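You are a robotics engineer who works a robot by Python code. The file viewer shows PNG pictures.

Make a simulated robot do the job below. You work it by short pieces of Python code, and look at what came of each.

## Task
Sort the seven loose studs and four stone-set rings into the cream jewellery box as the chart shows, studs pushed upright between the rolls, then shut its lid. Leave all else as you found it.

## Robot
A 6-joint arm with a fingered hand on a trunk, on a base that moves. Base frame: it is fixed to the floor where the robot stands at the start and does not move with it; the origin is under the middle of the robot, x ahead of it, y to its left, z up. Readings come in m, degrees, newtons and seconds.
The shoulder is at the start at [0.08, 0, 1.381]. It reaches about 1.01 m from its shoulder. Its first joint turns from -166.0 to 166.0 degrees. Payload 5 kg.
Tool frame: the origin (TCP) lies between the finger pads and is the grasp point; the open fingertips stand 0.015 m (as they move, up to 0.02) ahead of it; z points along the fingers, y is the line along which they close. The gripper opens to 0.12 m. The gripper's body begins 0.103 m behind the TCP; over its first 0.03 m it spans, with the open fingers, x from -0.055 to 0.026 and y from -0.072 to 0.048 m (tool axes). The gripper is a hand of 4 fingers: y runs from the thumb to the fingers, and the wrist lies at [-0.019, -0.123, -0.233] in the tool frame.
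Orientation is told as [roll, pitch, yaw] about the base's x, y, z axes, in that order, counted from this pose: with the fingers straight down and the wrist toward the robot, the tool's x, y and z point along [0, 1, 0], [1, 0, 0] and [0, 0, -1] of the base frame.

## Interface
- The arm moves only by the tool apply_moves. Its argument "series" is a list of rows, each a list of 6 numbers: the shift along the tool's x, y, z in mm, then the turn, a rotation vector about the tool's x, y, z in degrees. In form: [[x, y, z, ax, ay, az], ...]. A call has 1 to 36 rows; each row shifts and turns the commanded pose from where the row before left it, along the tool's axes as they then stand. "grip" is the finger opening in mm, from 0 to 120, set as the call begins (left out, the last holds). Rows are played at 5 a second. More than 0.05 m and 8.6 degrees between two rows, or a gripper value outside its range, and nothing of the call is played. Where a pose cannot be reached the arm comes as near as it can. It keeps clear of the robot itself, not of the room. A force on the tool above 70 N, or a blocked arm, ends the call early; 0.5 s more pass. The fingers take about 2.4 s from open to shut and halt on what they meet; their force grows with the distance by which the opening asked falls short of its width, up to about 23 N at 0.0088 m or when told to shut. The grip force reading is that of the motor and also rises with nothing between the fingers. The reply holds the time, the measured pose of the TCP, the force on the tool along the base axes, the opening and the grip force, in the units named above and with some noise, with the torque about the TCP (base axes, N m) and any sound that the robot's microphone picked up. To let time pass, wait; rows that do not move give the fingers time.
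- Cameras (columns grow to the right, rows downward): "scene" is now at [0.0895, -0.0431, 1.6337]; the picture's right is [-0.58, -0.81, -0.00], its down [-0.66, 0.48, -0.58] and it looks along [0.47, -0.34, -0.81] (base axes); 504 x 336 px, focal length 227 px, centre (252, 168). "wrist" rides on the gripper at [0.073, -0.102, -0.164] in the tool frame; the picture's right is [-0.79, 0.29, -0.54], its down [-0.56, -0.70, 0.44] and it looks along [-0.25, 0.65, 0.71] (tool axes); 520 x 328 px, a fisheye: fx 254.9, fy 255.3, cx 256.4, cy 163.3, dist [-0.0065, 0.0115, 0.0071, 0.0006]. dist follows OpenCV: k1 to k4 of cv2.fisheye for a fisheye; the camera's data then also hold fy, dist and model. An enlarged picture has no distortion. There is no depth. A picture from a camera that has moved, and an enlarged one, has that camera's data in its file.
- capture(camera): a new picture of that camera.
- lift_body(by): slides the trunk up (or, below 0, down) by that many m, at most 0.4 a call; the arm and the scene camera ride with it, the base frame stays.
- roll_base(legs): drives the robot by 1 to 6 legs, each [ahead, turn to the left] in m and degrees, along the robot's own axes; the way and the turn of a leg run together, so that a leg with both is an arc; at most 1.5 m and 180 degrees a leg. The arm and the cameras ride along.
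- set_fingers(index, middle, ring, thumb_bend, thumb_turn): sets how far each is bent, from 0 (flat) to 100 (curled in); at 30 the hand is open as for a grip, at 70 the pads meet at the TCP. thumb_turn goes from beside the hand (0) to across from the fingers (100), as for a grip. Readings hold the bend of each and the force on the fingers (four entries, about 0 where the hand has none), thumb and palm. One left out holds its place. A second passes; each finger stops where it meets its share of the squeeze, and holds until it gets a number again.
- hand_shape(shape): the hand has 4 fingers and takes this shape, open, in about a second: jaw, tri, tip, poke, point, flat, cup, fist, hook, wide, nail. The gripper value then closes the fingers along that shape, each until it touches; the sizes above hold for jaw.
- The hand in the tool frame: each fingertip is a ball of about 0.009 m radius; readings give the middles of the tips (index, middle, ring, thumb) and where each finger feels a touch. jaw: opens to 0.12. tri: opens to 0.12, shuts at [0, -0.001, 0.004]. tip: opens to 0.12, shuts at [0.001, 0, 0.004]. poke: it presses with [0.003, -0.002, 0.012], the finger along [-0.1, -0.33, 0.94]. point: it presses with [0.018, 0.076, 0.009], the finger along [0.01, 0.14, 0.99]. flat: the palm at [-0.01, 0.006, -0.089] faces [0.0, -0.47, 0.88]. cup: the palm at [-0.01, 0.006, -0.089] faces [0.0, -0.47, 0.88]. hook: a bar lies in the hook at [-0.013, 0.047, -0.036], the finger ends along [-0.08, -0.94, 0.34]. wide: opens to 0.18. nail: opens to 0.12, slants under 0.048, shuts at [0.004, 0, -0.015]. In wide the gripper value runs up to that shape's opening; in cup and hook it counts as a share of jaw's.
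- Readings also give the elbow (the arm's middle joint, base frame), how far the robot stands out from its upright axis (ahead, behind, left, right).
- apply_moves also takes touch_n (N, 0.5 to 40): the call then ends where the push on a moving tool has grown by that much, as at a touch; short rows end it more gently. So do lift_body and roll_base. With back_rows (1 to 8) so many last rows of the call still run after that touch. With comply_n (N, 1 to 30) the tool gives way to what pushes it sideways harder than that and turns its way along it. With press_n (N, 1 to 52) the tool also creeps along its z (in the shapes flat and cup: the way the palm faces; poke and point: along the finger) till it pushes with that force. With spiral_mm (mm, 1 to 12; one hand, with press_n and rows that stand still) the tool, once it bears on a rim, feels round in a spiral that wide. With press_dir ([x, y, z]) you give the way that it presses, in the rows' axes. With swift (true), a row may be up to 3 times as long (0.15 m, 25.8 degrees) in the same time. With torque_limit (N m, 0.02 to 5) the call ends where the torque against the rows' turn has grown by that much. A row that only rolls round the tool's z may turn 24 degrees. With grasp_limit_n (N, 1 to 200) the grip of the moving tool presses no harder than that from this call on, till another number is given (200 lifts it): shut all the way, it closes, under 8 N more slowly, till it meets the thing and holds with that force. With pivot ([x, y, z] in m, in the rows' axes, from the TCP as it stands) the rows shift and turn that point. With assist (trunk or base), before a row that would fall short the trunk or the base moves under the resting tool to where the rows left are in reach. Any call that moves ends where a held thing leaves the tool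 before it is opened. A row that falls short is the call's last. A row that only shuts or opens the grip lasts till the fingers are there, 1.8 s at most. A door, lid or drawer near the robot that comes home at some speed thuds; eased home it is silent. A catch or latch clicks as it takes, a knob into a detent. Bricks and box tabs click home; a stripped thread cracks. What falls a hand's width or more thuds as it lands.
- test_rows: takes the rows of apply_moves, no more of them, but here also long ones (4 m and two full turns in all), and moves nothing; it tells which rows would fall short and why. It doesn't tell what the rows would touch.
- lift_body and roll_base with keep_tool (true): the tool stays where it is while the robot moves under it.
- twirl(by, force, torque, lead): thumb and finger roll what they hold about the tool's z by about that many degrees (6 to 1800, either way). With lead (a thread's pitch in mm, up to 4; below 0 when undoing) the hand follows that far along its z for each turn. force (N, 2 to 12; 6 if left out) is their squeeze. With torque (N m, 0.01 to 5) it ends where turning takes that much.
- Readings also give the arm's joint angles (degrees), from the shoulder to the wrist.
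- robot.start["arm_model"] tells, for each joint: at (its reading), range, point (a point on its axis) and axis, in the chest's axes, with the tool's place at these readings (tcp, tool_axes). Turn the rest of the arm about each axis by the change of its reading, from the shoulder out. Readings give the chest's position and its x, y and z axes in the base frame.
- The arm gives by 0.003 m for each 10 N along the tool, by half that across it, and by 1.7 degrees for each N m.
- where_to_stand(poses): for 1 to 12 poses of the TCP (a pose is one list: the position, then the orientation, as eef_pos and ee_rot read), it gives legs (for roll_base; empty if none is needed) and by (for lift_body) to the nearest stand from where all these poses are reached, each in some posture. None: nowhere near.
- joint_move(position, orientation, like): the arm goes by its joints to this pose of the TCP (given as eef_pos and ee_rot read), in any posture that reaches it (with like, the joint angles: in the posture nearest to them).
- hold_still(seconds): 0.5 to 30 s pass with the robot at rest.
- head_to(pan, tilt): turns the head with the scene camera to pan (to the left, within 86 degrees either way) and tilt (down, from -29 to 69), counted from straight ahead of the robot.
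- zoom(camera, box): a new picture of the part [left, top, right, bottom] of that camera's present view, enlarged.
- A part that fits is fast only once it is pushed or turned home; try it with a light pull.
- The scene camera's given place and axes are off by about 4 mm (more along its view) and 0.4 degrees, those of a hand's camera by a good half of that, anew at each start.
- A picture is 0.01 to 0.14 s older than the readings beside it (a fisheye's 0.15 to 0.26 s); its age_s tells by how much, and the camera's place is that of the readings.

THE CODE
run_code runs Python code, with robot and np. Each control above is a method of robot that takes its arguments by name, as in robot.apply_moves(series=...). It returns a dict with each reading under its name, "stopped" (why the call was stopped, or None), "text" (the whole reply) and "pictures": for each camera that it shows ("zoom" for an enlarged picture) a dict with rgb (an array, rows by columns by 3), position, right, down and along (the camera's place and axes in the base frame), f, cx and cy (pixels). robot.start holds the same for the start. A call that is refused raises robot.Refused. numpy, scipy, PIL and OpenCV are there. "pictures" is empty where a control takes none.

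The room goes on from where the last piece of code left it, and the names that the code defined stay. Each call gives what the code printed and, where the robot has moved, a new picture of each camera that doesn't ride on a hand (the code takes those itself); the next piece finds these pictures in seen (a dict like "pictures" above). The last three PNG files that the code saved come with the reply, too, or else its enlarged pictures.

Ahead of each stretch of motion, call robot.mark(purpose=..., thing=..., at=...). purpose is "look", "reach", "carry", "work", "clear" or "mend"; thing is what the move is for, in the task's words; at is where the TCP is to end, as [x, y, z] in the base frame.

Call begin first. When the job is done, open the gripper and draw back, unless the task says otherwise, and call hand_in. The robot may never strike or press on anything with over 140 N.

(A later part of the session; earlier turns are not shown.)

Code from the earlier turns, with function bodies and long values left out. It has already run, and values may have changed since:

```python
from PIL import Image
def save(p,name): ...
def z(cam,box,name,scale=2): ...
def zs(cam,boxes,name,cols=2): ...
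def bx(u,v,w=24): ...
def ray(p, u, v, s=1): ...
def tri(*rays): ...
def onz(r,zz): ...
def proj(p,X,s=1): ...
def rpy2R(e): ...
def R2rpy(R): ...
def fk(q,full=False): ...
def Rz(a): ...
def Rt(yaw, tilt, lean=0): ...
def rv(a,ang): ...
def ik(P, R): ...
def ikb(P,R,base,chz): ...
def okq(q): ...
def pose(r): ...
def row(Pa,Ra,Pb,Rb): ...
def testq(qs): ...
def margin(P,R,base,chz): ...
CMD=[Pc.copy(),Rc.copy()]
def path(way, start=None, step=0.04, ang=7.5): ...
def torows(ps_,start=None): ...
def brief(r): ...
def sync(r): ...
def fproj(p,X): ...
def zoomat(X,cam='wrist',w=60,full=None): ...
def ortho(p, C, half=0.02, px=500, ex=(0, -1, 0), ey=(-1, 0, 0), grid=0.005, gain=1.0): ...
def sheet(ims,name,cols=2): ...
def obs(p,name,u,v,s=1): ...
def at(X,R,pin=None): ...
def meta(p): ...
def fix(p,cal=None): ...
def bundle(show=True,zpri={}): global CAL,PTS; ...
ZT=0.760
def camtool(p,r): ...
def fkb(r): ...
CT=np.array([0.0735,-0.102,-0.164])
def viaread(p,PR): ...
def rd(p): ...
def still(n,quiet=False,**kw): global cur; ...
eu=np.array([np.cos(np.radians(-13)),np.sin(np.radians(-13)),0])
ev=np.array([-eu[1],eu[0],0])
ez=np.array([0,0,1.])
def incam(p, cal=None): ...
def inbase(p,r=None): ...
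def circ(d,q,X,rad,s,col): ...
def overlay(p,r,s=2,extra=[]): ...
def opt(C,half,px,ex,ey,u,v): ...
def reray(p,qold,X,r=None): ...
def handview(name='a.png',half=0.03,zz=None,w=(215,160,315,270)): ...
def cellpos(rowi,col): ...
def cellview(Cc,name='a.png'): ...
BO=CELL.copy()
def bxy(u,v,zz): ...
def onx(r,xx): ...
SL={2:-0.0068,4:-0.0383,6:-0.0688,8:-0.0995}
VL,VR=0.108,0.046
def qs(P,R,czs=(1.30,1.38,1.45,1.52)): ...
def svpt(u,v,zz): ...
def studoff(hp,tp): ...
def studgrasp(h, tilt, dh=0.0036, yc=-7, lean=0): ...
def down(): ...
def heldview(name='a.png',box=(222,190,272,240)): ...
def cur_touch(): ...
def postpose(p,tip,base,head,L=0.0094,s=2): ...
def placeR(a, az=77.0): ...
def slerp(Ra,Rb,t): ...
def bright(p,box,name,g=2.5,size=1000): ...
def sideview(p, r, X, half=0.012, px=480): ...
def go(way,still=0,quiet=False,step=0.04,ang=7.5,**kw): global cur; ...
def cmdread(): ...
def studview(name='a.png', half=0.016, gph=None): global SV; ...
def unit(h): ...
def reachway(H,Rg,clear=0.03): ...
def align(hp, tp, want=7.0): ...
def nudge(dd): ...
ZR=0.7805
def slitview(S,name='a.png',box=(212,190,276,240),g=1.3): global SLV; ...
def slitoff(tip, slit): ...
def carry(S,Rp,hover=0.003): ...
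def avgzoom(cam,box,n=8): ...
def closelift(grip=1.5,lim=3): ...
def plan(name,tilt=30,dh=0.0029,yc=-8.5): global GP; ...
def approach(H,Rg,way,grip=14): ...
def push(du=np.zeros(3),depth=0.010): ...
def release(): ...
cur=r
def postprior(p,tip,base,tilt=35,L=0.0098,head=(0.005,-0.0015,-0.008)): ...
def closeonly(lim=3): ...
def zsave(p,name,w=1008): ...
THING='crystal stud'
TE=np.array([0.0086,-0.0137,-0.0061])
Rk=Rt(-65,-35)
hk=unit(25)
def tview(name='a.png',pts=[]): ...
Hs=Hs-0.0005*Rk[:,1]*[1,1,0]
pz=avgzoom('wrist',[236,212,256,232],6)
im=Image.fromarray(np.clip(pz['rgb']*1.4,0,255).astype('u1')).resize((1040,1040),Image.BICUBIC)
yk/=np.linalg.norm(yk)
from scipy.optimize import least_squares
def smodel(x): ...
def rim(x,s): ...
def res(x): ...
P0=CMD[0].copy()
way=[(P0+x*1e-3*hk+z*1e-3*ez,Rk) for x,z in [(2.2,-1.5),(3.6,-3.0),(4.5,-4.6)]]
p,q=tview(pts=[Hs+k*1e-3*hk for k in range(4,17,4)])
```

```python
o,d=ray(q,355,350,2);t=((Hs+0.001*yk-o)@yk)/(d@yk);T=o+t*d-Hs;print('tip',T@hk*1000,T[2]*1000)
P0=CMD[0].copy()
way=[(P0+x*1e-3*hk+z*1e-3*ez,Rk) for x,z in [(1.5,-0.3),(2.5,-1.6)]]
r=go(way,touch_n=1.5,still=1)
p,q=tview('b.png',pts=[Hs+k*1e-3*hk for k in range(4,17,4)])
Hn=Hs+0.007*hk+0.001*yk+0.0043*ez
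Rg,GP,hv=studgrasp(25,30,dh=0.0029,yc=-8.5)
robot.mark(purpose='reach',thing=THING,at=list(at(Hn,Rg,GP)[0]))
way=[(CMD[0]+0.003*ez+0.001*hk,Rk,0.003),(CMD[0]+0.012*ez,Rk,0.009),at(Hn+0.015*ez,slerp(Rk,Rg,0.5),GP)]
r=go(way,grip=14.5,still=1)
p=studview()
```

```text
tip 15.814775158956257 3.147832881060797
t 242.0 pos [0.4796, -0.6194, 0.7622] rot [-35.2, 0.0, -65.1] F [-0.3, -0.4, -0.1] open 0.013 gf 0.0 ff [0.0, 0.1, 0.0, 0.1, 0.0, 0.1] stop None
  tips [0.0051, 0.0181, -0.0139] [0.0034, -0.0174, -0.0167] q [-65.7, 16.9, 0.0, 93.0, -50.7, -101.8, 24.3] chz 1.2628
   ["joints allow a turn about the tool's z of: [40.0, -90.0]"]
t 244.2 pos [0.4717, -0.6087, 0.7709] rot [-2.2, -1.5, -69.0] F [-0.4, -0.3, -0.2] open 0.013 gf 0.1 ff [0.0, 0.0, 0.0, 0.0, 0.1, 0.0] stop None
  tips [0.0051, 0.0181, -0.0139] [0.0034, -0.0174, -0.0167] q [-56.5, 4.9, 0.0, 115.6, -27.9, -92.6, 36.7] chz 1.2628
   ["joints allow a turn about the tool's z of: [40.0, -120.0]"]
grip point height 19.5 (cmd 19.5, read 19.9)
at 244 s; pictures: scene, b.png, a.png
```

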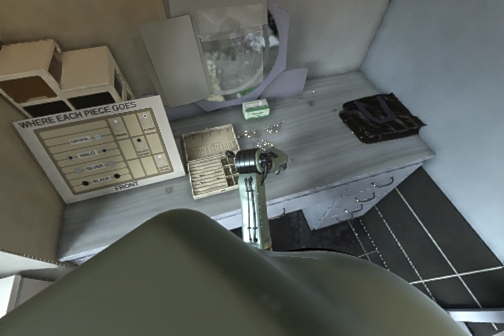

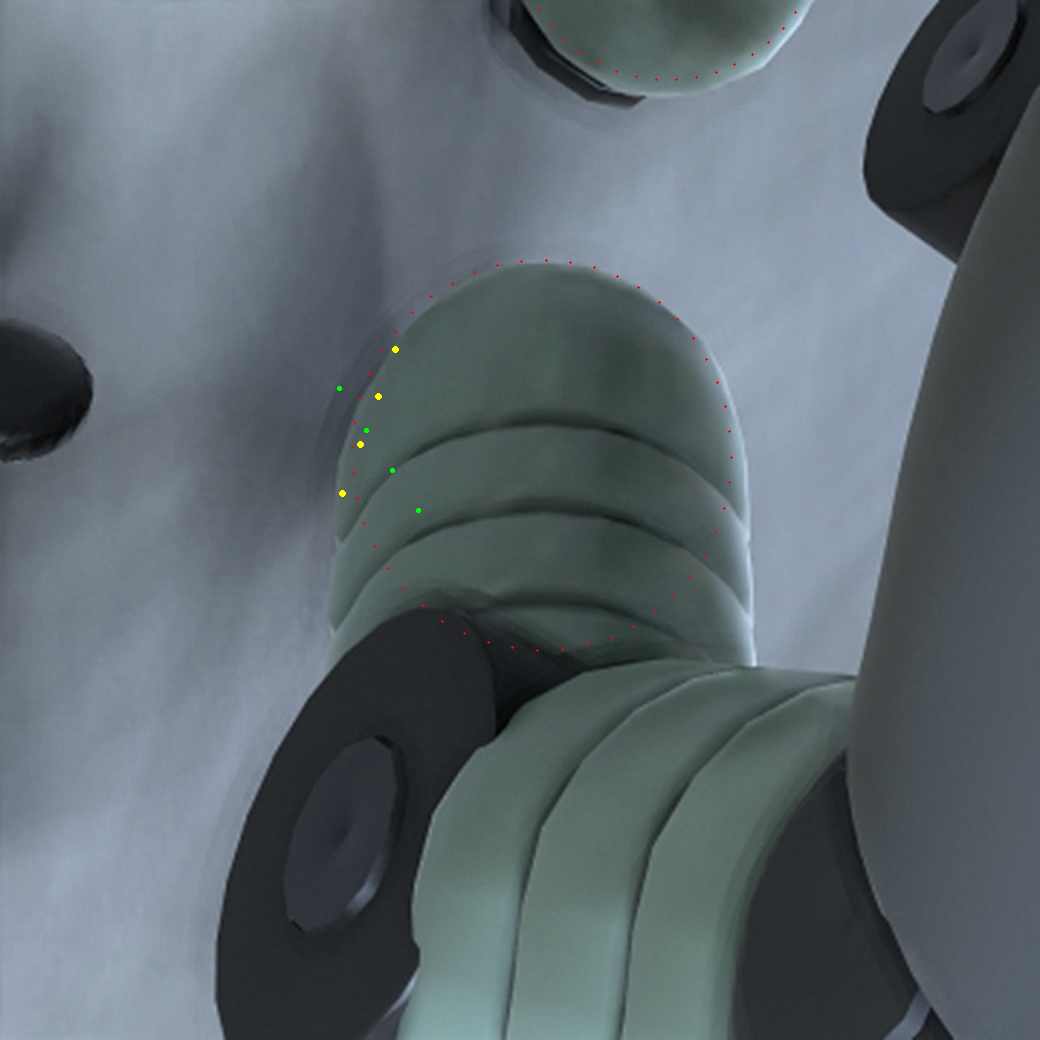

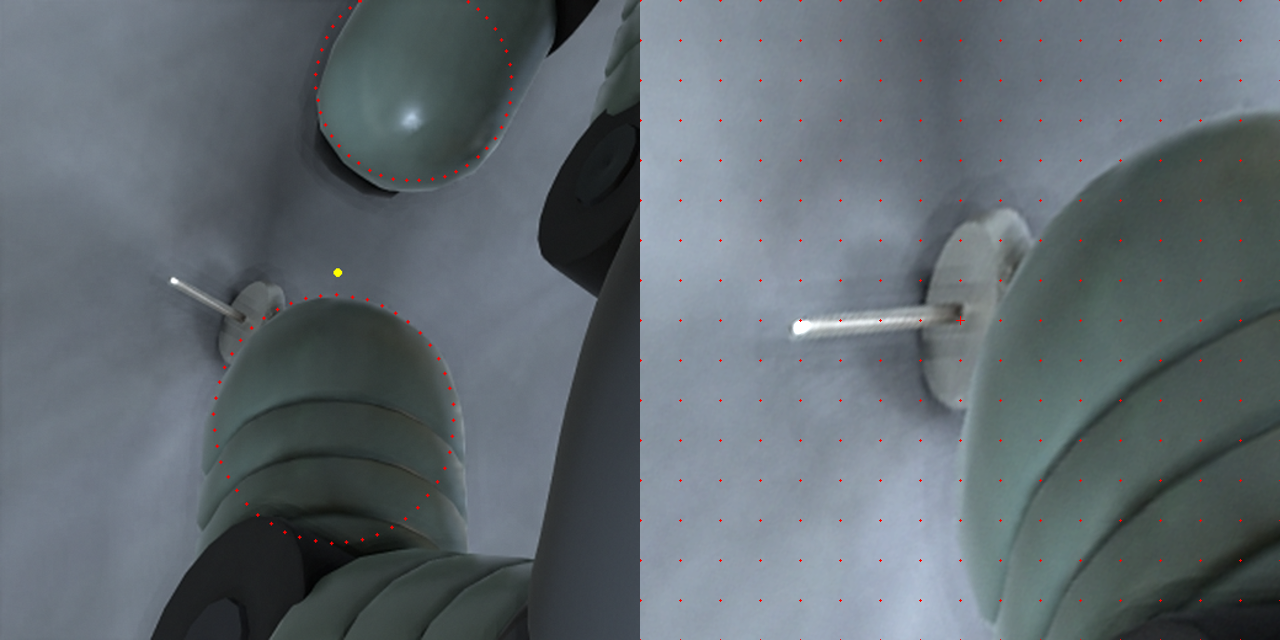

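```python
Hc=svpt(982,312,ZT+0.004);Tc=svpt(797,328,ZT+0.004);Bc=svpt(962,315,ZT+0.004);hc=np.degrees(np.arctan2(*(Tc-Bc)[[1,0]]));print(Hc,hc,np.linalg.norm(Tc-Bc))
S=bxy(SL[2]-0.0005,VR-0.002,ZR)
for t in (37,50,58):
    a=np.array([np.sin(np.radians(t)),0,np.cos(np.radians(t))]);TIP=np.array([0.0045,-0.0015,-0.008])+0.0093*a
    for az in (77,90,100,110):
        Rp=placeR(a,az);P=at(S,Rp,TIP)[0];C=P+Rp@CT
        print(t,az,np.round(R2rpy(Rp)),qs(P,Rp,(1.263,1.32)),'cam uvz',np.round([(C-BO)@eu,(C-BO)@ev,C[2]],3))
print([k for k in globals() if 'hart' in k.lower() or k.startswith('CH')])
p=robot.zoom(camera='scene',box=[90,80,240,220])['pictures']['zoom'];Image.fromarray(p['rgb']).resize((p['rgb'].shape[1]*2,p['rgb'].shape[0]*2),Image.BICUBIC).save('a.png');psc=p
```

```text
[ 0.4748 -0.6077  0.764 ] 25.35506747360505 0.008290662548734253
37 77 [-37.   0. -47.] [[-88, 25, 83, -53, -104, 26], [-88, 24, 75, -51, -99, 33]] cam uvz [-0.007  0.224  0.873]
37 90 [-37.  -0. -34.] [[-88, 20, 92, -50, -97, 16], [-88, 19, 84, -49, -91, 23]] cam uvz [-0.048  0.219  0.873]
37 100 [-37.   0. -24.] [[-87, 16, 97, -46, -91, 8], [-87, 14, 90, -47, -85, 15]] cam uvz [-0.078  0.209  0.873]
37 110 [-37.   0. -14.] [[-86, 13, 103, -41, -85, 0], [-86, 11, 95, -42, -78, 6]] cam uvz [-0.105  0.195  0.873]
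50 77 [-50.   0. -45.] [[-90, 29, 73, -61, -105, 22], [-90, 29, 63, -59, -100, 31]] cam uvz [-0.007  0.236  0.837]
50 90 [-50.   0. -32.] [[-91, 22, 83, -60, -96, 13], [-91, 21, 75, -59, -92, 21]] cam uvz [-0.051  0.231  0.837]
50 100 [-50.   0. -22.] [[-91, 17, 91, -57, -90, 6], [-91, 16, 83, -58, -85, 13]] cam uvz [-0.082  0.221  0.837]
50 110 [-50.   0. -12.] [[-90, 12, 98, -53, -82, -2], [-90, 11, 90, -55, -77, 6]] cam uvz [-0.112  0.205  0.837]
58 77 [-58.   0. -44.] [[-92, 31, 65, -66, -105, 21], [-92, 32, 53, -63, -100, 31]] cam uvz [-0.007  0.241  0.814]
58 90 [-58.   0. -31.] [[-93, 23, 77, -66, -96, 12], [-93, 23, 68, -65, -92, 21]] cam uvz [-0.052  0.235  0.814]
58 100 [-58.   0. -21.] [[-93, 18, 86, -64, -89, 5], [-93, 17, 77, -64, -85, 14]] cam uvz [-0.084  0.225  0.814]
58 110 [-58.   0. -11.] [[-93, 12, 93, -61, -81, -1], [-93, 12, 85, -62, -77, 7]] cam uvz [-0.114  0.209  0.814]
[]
at 244 s; pictures: a.png
```

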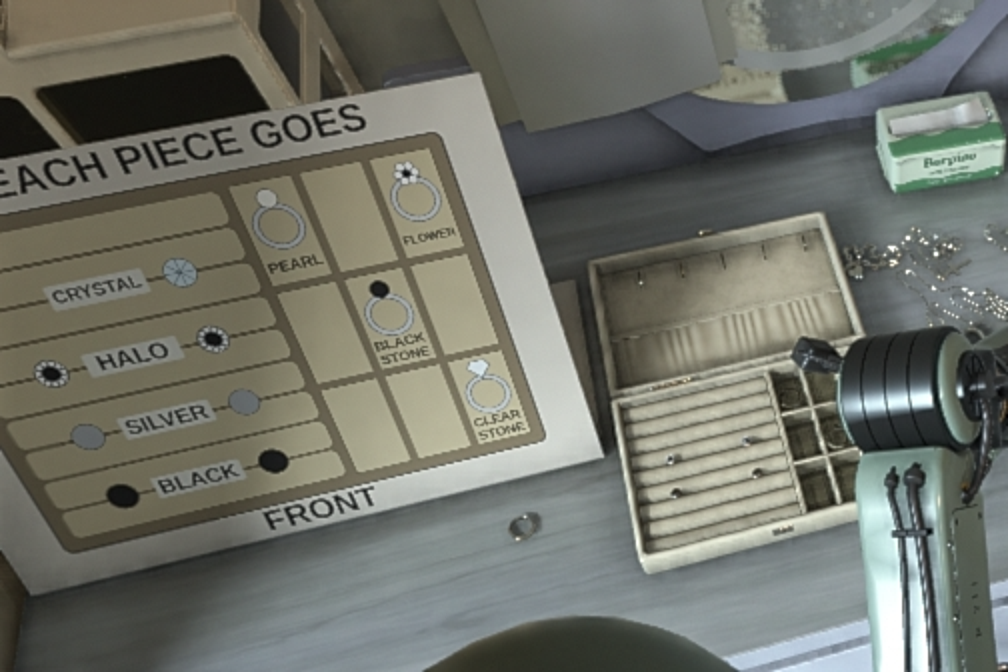

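```python
hv=unit(hc);Rq=Rt(hc-90,25);TE2=np.array([0.0088,-0.0152,-0.0065]);F=Hc-0.0012*hv;F[2]=ZT
way=[at(F-0.006*hv+0.016*ez,slerp(CMD[1],Rq,0.9),TE2),at(F-0.005*hv+0.0066*ez,Rq,TE2)+(0.006,)]
print(robot.test_rows(series=torows(path(way)))['text'][:40])
robot.mark(purpose='mend',thing='crystal stud (rest its post on the desk)',at=list(at(F+0.004*hv+0.0066*ez,Rq,TE2)[0]))
r=go(way,quiet=True)
r=go([at(F+0.0042*hv+0.0066*ez,Rq,TE2)+(0.005,)],touch_n=1.5,still=1)
p=zoomat(Hc+0.003*hv,w=50)
sheet([Image.fromarray(p['rgb']).resize((640,640),Image.BICUBIC),ortho(inbase(p,cmdread()),Hc+0.002*hv,0.016,640,ex=-hv,ey=-np.cross(hv,ez),gain=1.4,grid=0.002)],'a.png');pq=p
```

```text
every row is in reach
fingertips at the 
t 246.8 pos [0.4792, -0.6228, 0.7564] rot [25.0, -0.1, -64.7] F [0.4, -0.5, 0.4] open 0.0135 gf 0.1 ff [0.0, 0.1, 0.1, 0.0, 0.0, 0.1] stop None
  tips [0.0051, 0.0181, -0.0139] [0.0034, -0.0174, -0.0167] q [-39.5, -3.2, 0.0, 117.5, 3.4, -70.9, 33.1] chz 1.2628
   ["joints allow a turn about the tool's z of: [70.0, -130.0]"]
at 247 s; pictures: scene, a.png
```

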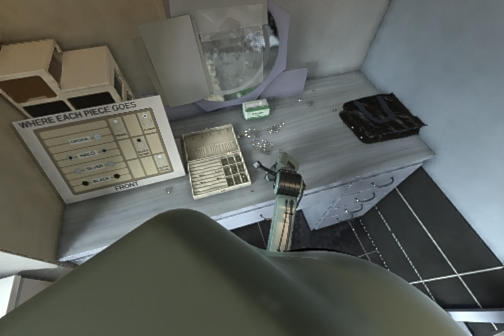

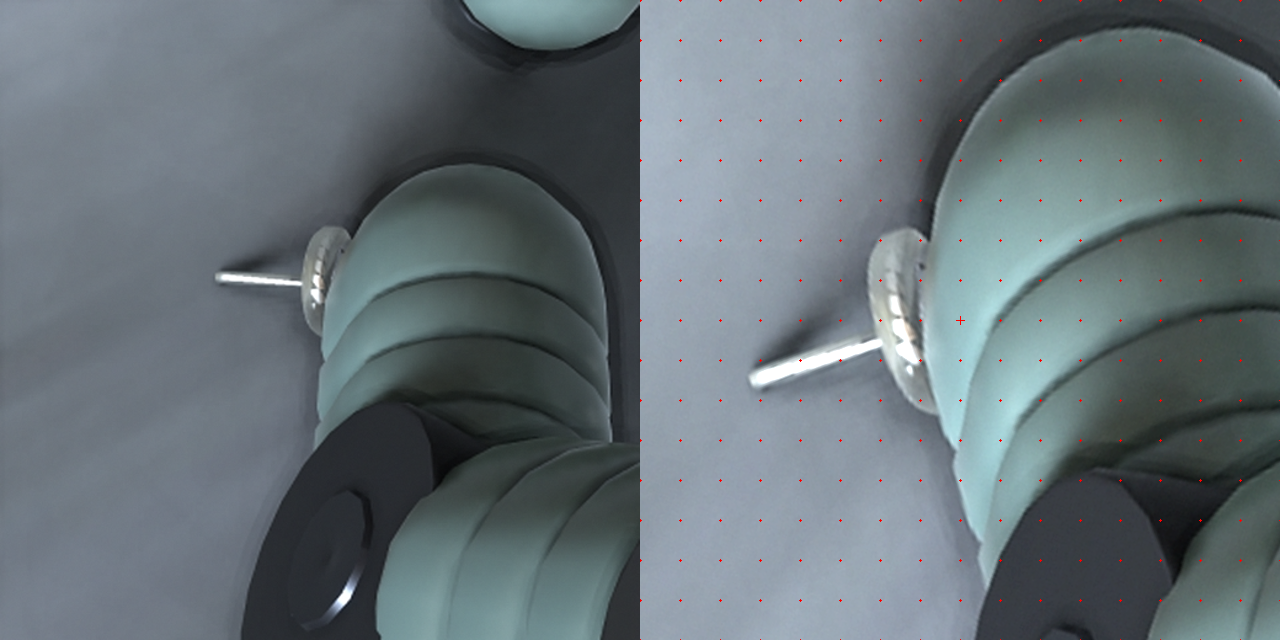

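```python
qq=inbase(pq,cmdread());Cc=Hc+0.002*hv;ex_=-hv;ey_=-np.cross(hv,ez)
def op(u,v,zz): return onz(ray(qq,*proj(qq,opt(Cc,0.016,640,ex_,ey_,u-640,v))),zz)
Hh=op(910,322,ZT+0.0043);Tt=op(755,380,ZT+0.0004);h=np.degrees(np.arctan2(*(Tt-Hh)[[1,0]]));print(Hh,Tt,h,np.linalg.norm((Tt-Hh)[:2]))
Rg,GP,hv2=studgrasp(h,30,dh=0.0029,yc=-8.5)
H=Tt-0.0085*hv2;H[2]=ZT+0.0043
yv=np.cross(hv,ez)
way=[(CMD[0]-0.002*hv-0.004*yv+0.002*ez,CMD[1]),at(H-0.007*hv+0.004*ez,slerp(CMD[1],Rg,0.8),GP),at(H+0.0035*ez,Rg,GP)]
p=approach(H,Rg,way,grip=14)
```

```text
[ 0.4787 -0.6056  0.7643] [ 0.4857 -0.6012  0.7604] 32.349770636706374 0.008180951201068761
t 249.4 pos [0.4805, -0.6054, 0.7562] rot [29.8, 0.1, -66.0] F [-0.1, -0.8, 0.7] open 0.0136 gf 0.0 ff [0.1, 0.1, 0.1, 0.0, 0.6, 0.0] stop stopped in row 4: the force on the tool changed by as much as was asked; the commanded pose now lies on the row's line, as far along as the tool got
  tips [0.0051, 0.0181, -0.0139] [0.0034, -0.0174, -0.0167] q [-39.7, -6.2, 0.0, 118.6, 5.8, -66.8, 36.1] chz 1.2628
   ['touch: [-, -, -, [-0.0016, -0.01, -0.006]]', "joints allow a turn about the tool's z of: [70.0, -140.0]", "stopped in row 4: the force on the tool changed by as much as was asked; the commanded pose now lies on the row's line, as far along as the tool got"]
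grip point height 4.9 (cmd 6.1, read 6.1)
at 249 s; pictures: scene, a.png
```

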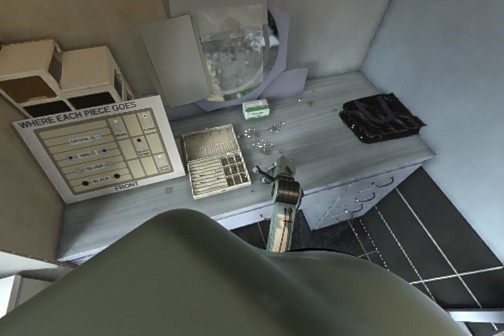

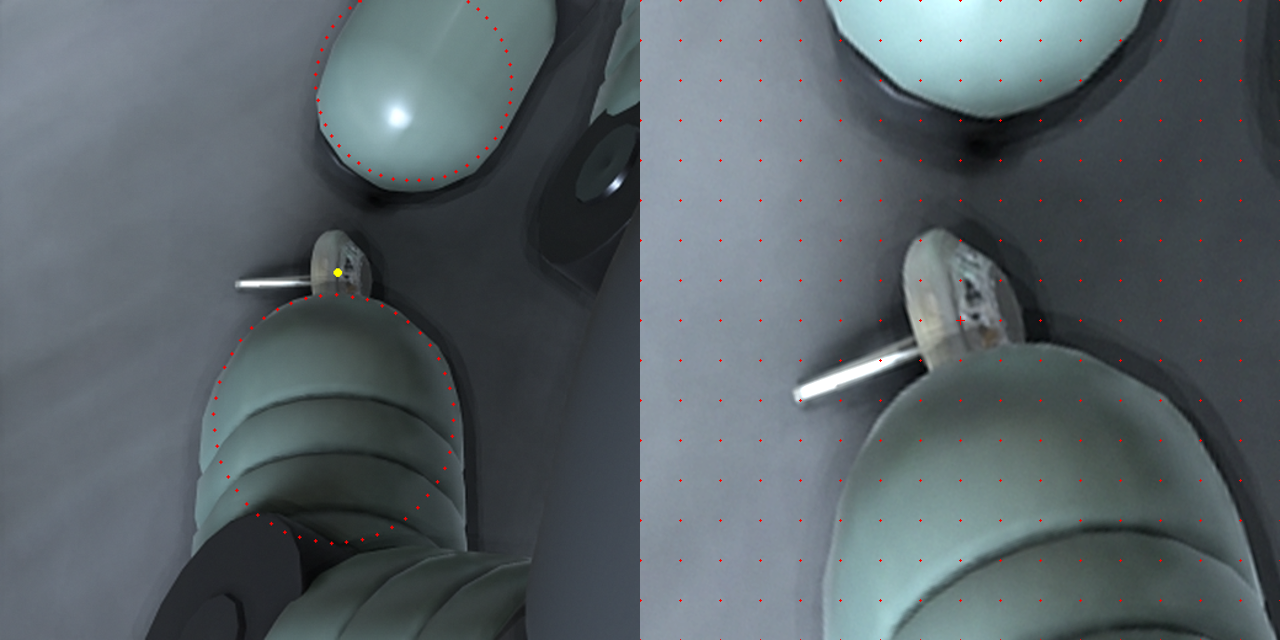

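```python
r=nudge(-0.0005*SV['ex']-0.0002*SV['ey']);p=studview(gph=0.00485)
```

```text
t 251.0 pos [0.4806, -0.6053, 0.7561] rot [29.8, 0.1, -66.0] F [0.3, 0.7, 1.4] open 0.0159 gf 0.0 ff [0.0, 0.1, 0.1, 0.0, 0.8, 0.1] stop stopped in row 6: the force on the tool changed by as much as was asked; the commanded pose now lies on the row's line, as far along as the tool got
  tips [0.0049, 0.0167, -0.0137] [0.0028, -0.017, -0.0166] q [-39.7, -6.2, 0.0, 118.6, 5.8, -66.7, 36.1] chz 1.2628
   ['touch: [-, -, -, [-0.0031, -0.0169, -0.0076]]', "joints allow a turn about the tool's z of: [70.0, -140.0]", "stopped in row 6: the force on the tool changed by as much as was asked; the commanded pose now lies on the row's line, as far along as the tool got"]
grip point height 4.9 (cmd 6.0, read 6.0)
at 251 s; pictures: scene, a.png
```

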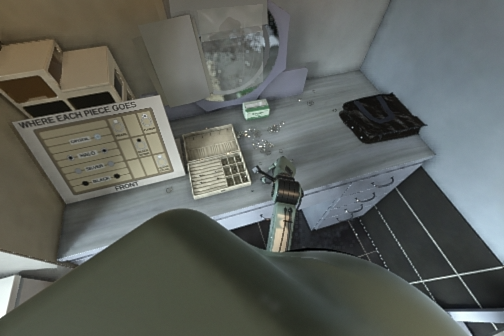

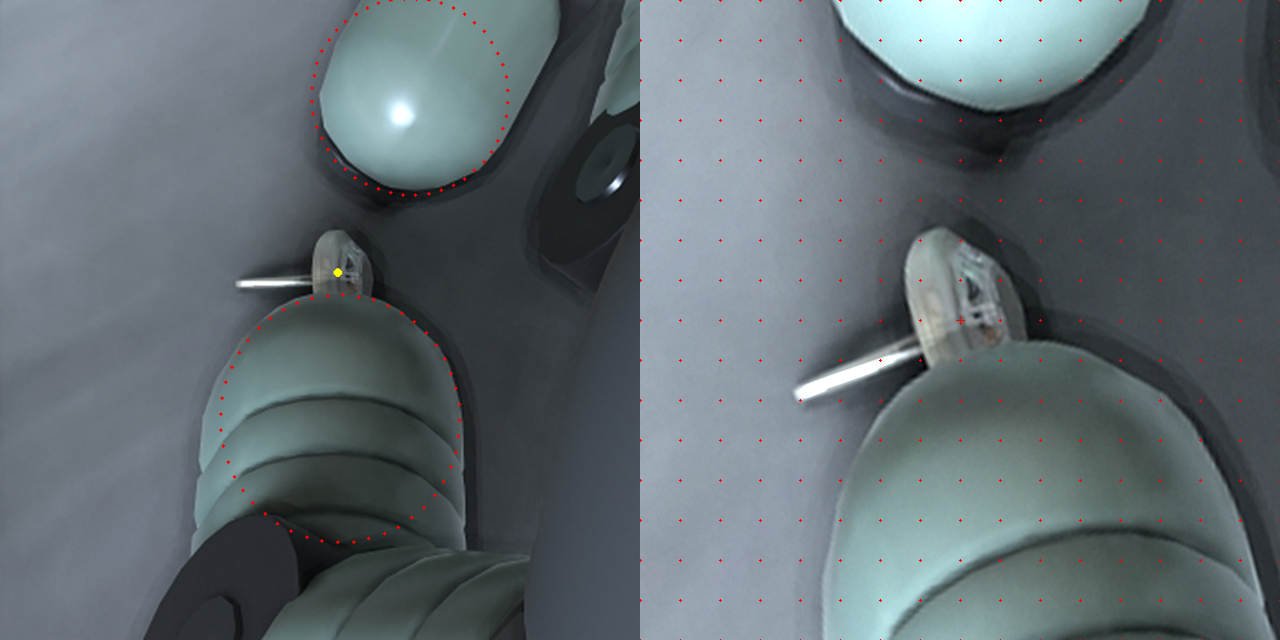

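```python
def tippos():
    p=studview(gph=0.00485);im=np.array(Image.open('a.png').convert('L')).astype(float)[340:440,740:860]
    ys,xs=np.nonzero(im>225);k=xs<xs.min()+8;return 740+xs[k].mean(),340+ys[k].mean()
print(tippos())
r=go([(CMD[0]-0.0007*SV['ex'],CMD[1])],still=1,quiet=True);print(tippos(),r['finger forces'])
```

```text
grip point height 4.9 (cmd 6.0, read 6.0)
(np.float64(800.3428571428572), np.float64(392.6142857142857))
grip point height 4.9 (cmd 5.8, read 5.7)
(np.float64(778.8888888888889), np.float64(382.87654320987656)) [0.0, 0.0, 0.1, 0.0, 2.6, 0.0]
at 252 s; pictures: scene, a.png
```

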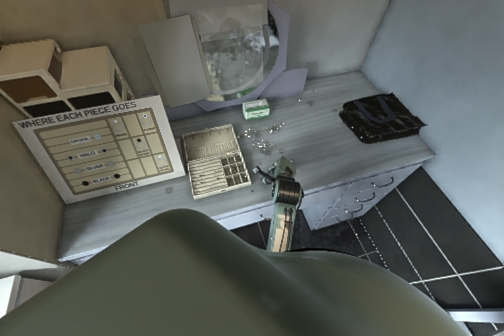

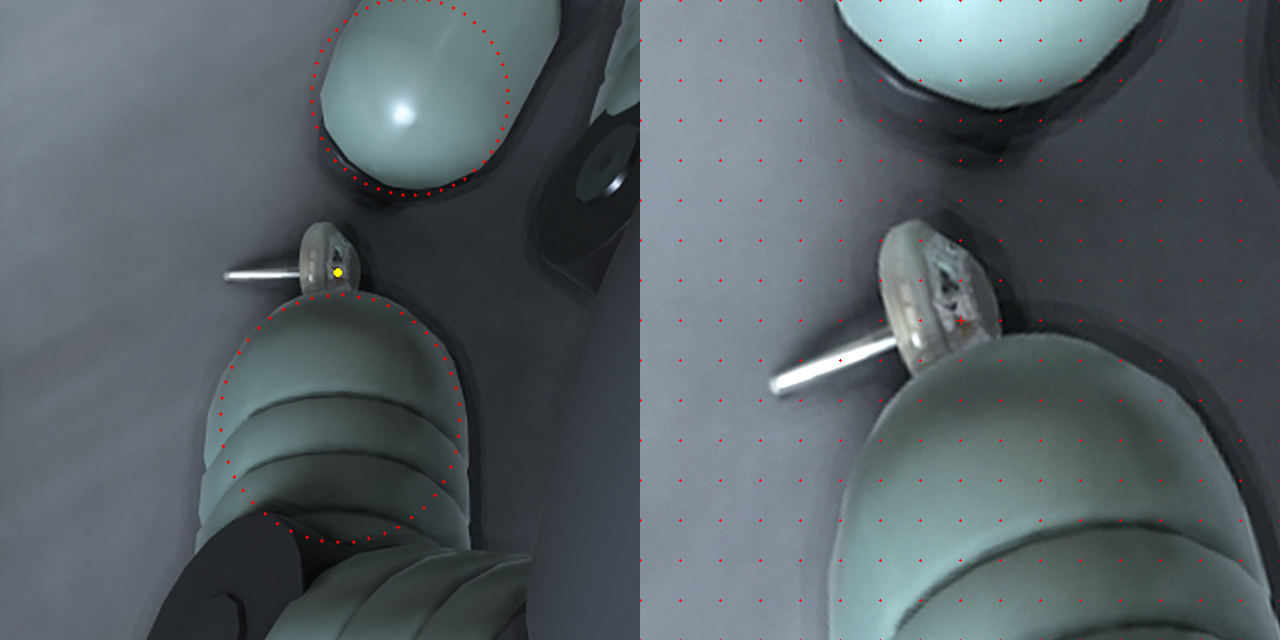

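```python
r=go([(CMD[0]+0.0006*SV['ex']+0.0003*ez,CMD[1])],still=1,quiet=True);print(tippos(),r['finger forces'])
```

```text
grip point height 4.9 (cmd 5.5, read 4.5)
(np.float64(787.3235294117648), np.float64(379.63235294117646)) [0.0, 0.1, 0.0, 0.0, 1.8, 0.0]
at 252 s; pictures: scene, a.png
```

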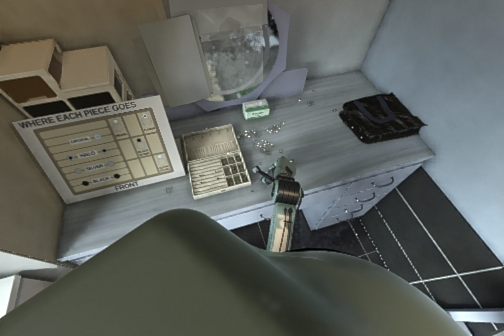

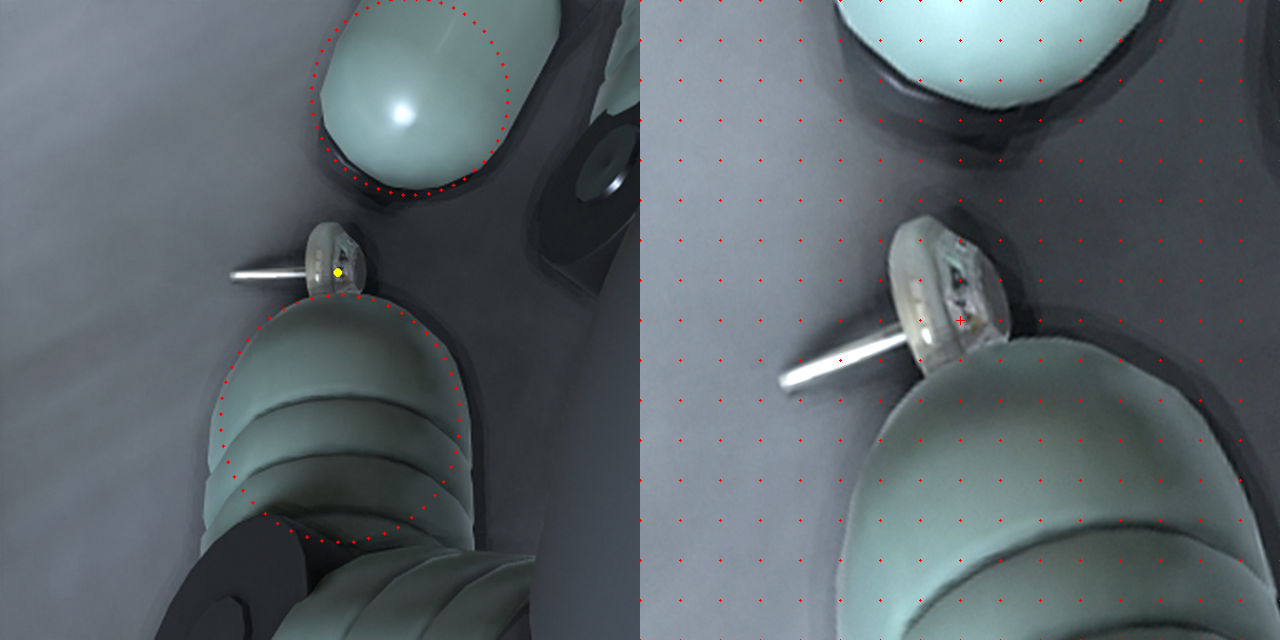

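```python
r=go([(CMD[0]+0.0002*SV['ex']+0.0004*ez+0.0002*SV['ey'],CMD[1])],still=1,quiet=True);print(tippos(),r['finger forces'])
```

```text
grip point height 4.9 (cmd 5.6, read 5.2)
(np.float64(792.1323529411765), np.float64(393.79411764705884)) [0.0, 0.0, 0.0, 0.0, 1.3, 0.0]
at 253 s; pictures: scene, a.png
```

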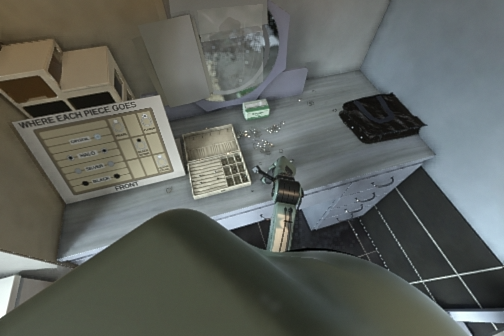

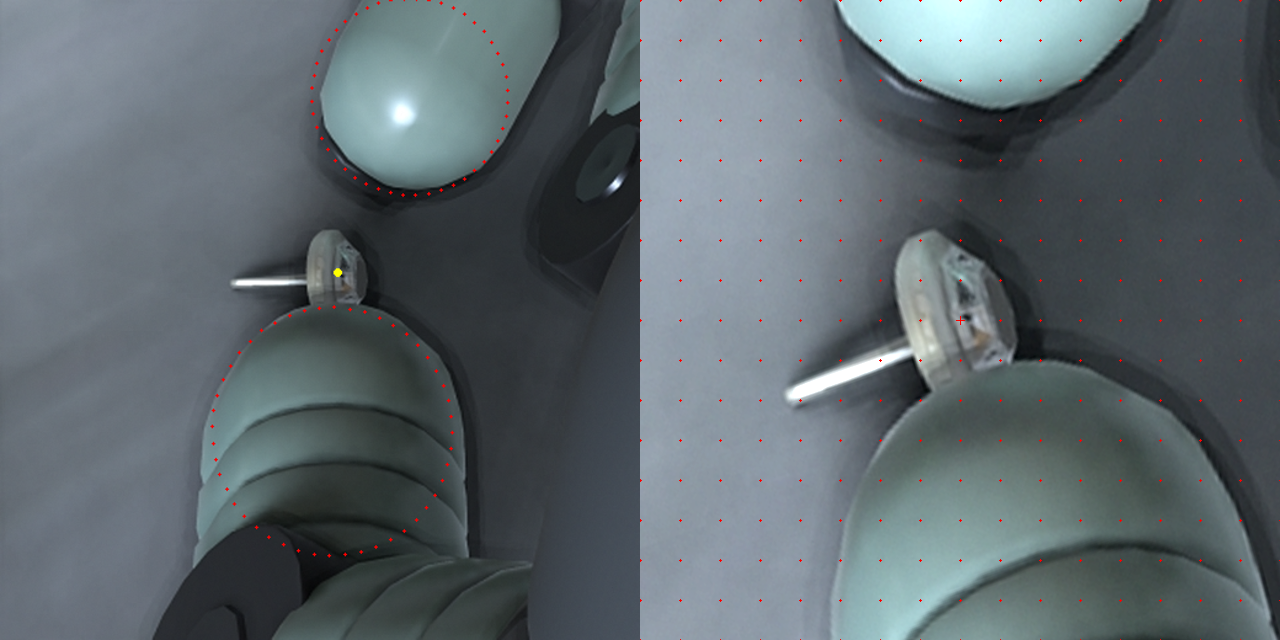

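```python
S=bxy(SL[2]-0.0005,VR-0.002,ZR)
r=still(2,grip=1.5,grasp_limit_n=3)
p0=robot.zoom(camera='wrist',box=[222,190,272,240])['pictures']['zoom'];o0=overlay(p0,cur,1,extra=cur_touch())
if len(cur_touch())>=2:
    robot.mark(purpose='carry',thing=THING,at=list(S))
    r=go([(CMD[0]+[0,0,0.004],CMD[1],0.004)],still=2)
    ph=robot.zoom(camera='wrist',box=[222,190,272,240])['pictures']['zoom']
    sheet([o0,overlay(ph,cur,1,extra=cur_touch())],'a.png')
else: o0.save('a.png')
```

```text
t 254.4 pos [0.4793, -0.6054, 0.7551] rot [29.8, 0.0, -66.0] F [-0.5, 0.0, 1.3] open 0.0013 gf 2.8 ff [3.0, 0.0, 0.1, 0.0, 2.7, 0.1] stop None
  tips [0.0049, 0.0084, -0.0139] [0.0033, -0.0139, -0.0177] q [-39.6, -6.2, 0.0, 118.7, 5.9, -66.8, 36.1] chz 1.2628
   ['mean force: [-0.27, -0.11, 0.82]', 'touch: [[0.0041, 0.0024, -0.0066], -, -, [0.0035, -0.0061, -0.0076]]', "joints allow a turn about the tool's z of: [70.0, -140.0]"]
t 255.1 pos [0.4802, -0.606, 0.7594] rot [29.8, 0.0, -66.0] F [-0.6, 0.0, -0.8] open 0.0012 gf 2.5 ff [2.7, 0.1, 0.0, 0.0, 2.6, 0.1] stop None
  tips [0.0049, 0.0084, -0.0139] [0.0033, -0.0139, -0.0177] q [-39.6, -5.9, 0.0, 119.1, 5.8, -67.5, 36.2] chz 1.2628
   ['mean force: [0.36, 0.03, 0.09]', 'touch: [[0.004, 0.0029, -0.0066], -, -, [0.0042, -0.006, -0.0078]]', "joints allow a turn about the tool's z of: [70.0, -140.0]"]
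at 255 s; pictures: scene, a.png
```

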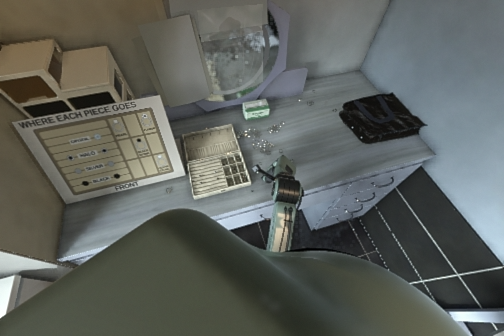

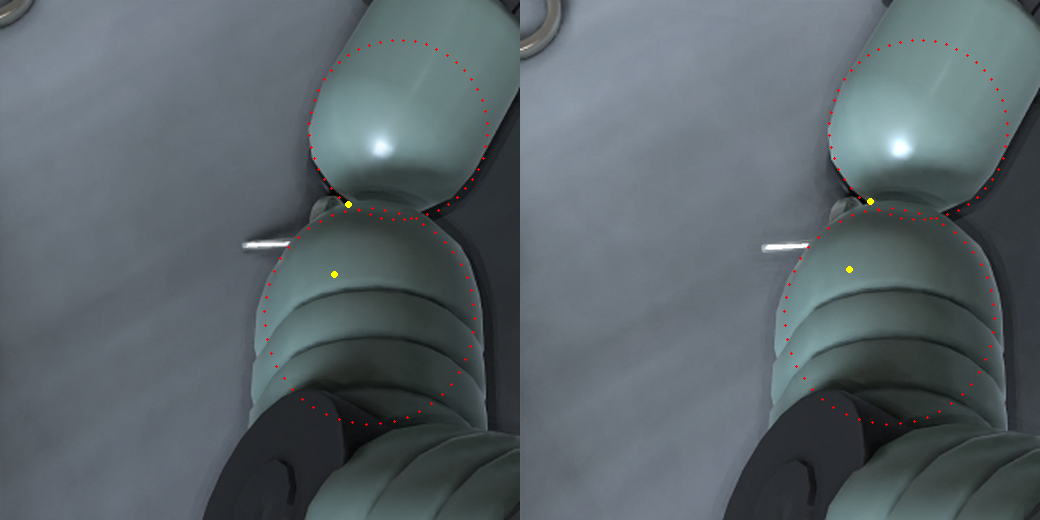

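```python
TIP,AT=postprior(ph,(243,248),(289,245))
Rp=placeR(AT);print(np.round(R2rpy(Rp)),qs(at(S,Rp,TIP)[0],Rp,(1.263,)))
r=carry(S,Rp,hover=0.0015)
p=slitview(S)
```

```text
a [ 0.5688 -0.1283  0.8124] tip [ 0.0103 -0.0041  0.0007] miss 1.6
[-35.  -7. -50.] [[-89, 24, 84, -57, -103, 33]]
t 257.1 pos [0.5471, -0.5116, 0.8149] rot [-8.4, -6.4, -57.6] F [0.4, 0.3, -0.3] open 0.0001 gf 3.4 ff [0.0, 0.0, 0.0, 0.0, 0.1, 0.0] stop stopped in row 8: the held thing left the tool; the commanded pose is now the measured one
  tips [0.0061, 0.0071, -0.0153] [0.0028, -0.0111, -0.0173] q [-74.6, 11.5, 0.0, 113.2, -38.5, -98.1, 35.1] chz 1.263
   ["joints allow a turn about the tool's z of: [40.0, -110.0]", 'stopped in row 8: the held thing left the tool; the commanded pose is now the measured one']
tip vs slot: u -28.9 v -78.3 z 31.8 cam u -49.4
at 257 s; pictures: scene, a.png
```

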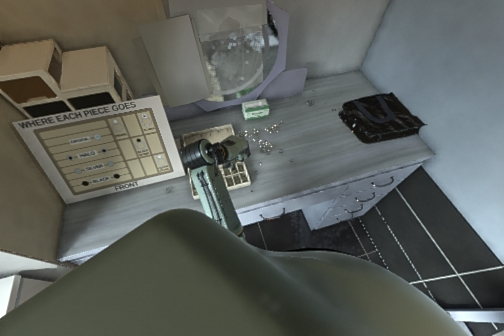

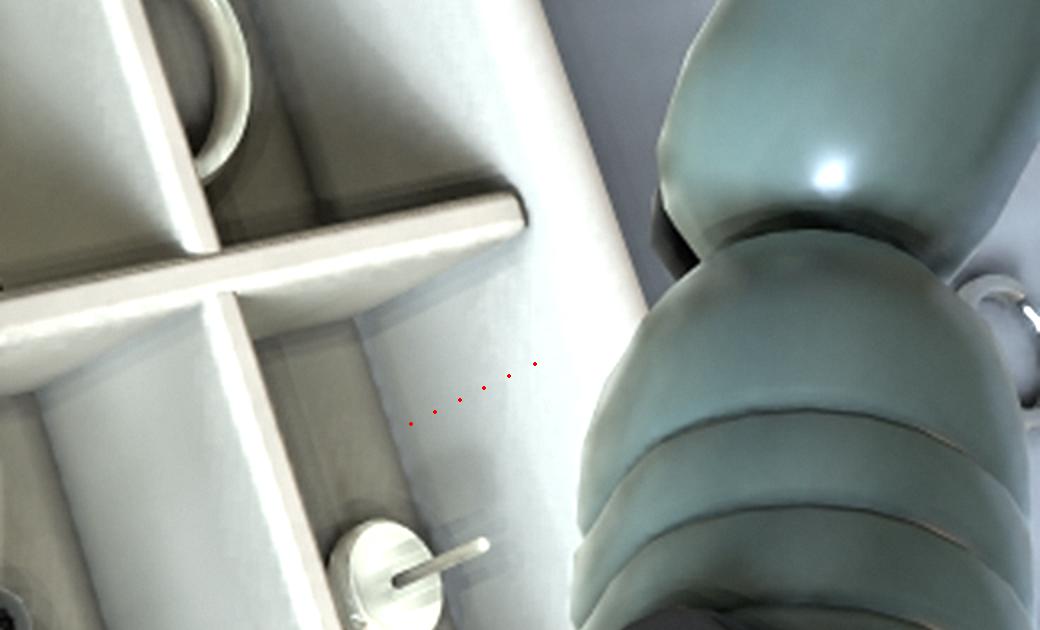

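```python
pf=robot.capture(camera='wrist')['pictures']['wrist'];Image.fromarray(pf['rgb']).resize((1040,656),Image.BICUBIC).save('b.png')
p=robot.zoom(camera='wrist',box=[175,175,295,295])['pictures']['zoom'];Image.fromarray(p['rgb']).resize((1040,1040),Image.BICUBIC).save('a.png');pw=p
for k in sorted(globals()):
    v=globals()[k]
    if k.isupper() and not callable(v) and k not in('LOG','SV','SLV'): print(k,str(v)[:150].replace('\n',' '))
```

```text
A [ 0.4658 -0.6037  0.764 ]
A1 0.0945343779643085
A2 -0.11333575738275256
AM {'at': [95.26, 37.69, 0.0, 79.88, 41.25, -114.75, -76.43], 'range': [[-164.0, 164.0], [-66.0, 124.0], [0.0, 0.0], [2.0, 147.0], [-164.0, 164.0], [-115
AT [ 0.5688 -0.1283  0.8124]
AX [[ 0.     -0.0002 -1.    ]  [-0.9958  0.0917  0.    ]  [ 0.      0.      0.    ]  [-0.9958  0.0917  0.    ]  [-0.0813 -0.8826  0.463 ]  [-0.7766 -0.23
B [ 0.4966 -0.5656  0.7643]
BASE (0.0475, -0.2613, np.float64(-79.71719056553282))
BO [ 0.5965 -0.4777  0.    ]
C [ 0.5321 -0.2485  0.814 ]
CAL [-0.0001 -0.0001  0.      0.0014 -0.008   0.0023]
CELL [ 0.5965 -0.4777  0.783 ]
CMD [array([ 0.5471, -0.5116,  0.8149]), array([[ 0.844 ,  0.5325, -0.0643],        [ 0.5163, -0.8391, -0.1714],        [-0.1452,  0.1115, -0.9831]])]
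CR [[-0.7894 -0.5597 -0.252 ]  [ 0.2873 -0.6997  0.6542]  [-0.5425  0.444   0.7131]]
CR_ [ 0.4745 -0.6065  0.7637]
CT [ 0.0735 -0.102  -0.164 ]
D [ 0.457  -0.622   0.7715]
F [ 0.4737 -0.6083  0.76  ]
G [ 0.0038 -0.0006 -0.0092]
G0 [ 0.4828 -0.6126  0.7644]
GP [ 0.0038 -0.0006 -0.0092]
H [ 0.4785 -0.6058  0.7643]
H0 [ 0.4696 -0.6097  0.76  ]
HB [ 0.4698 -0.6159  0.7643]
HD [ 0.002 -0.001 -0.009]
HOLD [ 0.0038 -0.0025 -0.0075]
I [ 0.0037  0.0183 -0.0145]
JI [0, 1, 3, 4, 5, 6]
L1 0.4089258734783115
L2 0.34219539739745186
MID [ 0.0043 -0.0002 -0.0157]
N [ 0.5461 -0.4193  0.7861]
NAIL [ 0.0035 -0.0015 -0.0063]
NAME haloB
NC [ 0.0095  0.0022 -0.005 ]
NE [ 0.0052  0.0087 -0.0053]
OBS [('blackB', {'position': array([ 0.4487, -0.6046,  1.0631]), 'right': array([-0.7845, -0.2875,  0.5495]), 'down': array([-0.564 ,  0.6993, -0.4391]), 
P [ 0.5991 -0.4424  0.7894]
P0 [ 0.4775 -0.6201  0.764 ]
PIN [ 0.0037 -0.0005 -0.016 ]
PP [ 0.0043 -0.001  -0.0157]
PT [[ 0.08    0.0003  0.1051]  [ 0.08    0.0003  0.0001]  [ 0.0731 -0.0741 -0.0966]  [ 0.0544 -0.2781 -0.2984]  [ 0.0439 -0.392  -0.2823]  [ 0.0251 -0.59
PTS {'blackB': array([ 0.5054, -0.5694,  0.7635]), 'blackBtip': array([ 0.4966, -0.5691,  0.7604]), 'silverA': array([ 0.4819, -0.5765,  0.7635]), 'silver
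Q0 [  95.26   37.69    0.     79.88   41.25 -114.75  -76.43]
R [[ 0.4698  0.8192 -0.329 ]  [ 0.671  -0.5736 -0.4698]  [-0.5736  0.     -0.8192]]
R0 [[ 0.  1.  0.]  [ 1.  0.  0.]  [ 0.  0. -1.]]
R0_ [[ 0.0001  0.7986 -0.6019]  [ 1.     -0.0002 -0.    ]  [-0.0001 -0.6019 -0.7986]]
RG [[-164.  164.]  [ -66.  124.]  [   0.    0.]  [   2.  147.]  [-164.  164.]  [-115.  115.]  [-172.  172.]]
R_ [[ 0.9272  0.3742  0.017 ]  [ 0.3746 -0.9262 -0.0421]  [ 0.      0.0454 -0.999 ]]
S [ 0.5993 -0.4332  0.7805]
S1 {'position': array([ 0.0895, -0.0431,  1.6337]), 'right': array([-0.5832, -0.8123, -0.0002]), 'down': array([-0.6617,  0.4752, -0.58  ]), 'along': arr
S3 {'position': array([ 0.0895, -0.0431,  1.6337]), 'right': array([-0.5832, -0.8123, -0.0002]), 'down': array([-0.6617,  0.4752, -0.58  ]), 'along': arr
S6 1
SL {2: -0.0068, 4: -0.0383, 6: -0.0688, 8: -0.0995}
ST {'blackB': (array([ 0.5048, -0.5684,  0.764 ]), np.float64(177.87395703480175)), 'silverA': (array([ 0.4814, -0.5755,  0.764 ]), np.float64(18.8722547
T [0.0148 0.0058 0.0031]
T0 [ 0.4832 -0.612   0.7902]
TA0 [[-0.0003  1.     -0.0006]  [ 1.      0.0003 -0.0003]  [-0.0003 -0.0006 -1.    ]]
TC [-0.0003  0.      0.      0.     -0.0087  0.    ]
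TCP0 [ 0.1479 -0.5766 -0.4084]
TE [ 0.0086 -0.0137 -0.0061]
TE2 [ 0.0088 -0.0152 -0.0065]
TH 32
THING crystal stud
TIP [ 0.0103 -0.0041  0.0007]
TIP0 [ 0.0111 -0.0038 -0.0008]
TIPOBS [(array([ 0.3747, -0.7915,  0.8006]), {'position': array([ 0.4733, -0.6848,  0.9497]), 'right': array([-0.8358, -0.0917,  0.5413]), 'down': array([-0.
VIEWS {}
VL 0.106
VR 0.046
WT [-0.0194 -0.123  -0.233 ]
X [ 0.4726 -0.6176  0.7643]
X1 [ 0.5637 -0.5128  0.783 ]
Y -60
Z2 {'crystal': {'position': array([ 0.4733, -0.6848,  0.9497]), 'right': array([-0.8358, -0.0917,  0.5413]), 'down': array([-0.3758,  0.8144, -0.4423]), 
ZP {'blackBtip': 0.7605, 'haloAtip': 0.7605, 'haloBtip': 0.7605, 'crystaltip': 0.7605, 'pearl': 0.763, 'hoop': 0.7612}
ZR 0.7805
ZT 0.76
at 257 s; pictures: b.png, a.png
```

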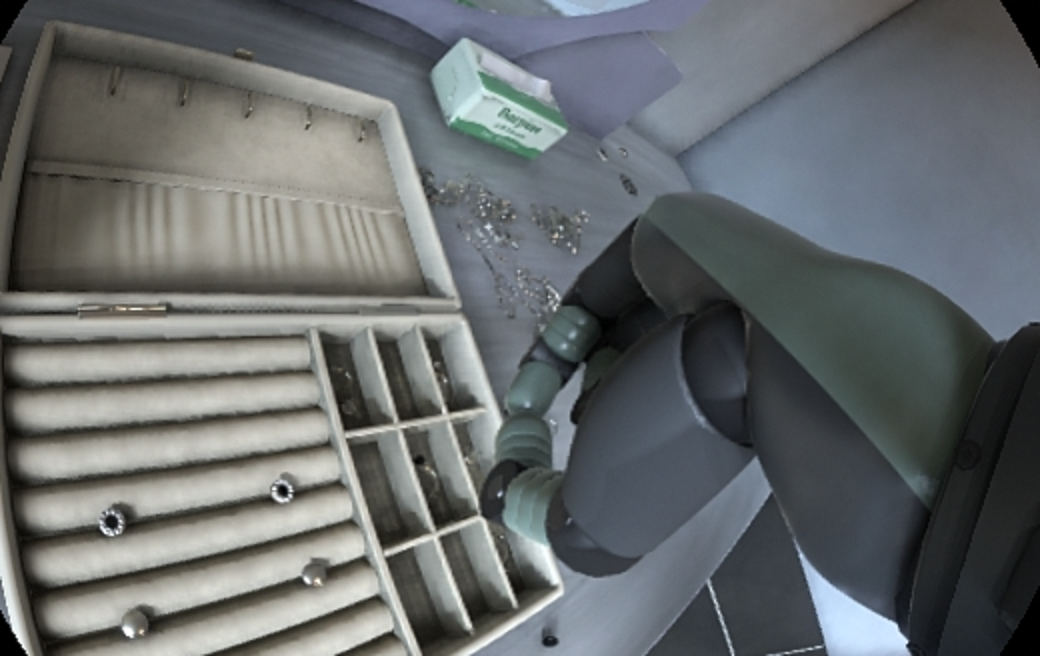

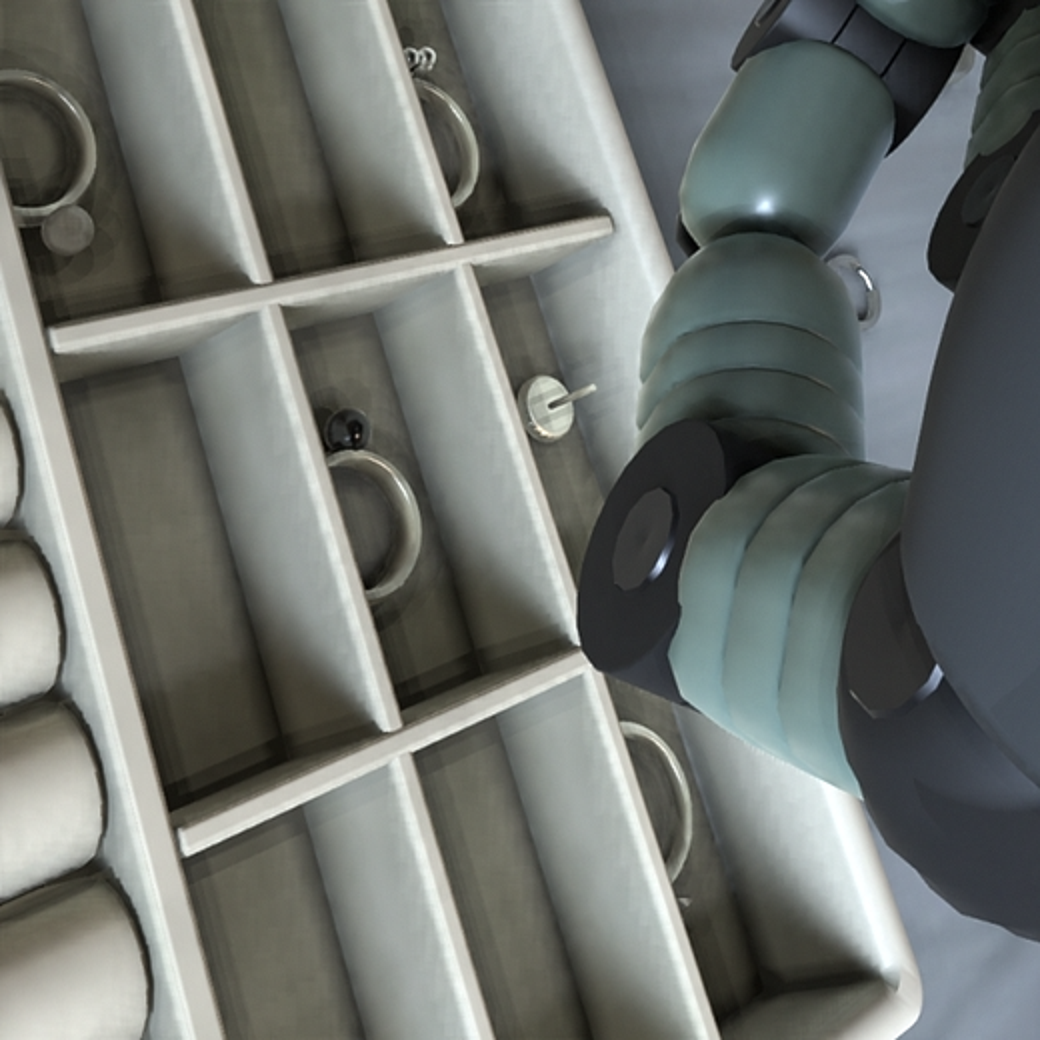

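```python
p=avgzoom('wrist',[210,190,270,262],8);qw=inbase(p,cur);print(p['rgb'].shape, qw['position'], (qw['position']-BO)@eu,(qw['position']-BO)@ev)
im=Image.fromarray(np.clip(p['rgb']*1.1,0,255).astype('u1'));s=1100/im.height;im=im.resize((int(im.width*s),1100),Image.BICUBIC);im.save('a.png');print(s);pcell=p;scell=s
ortho(inbase(pw,cur),bxy(-0.048,-0.035,0.782),0.05,1000,ex=-ev,ey=-eu,grid=0.005).save('b.png')
```

```text
noise 3.866110590962708
(520, 520, 3) [ 0.5655 -0.3598  0.9539] -0.056743652845002664 0.10787796416129936
2.1153846153846154
at 257 s; pictures: a.png, b.png
```

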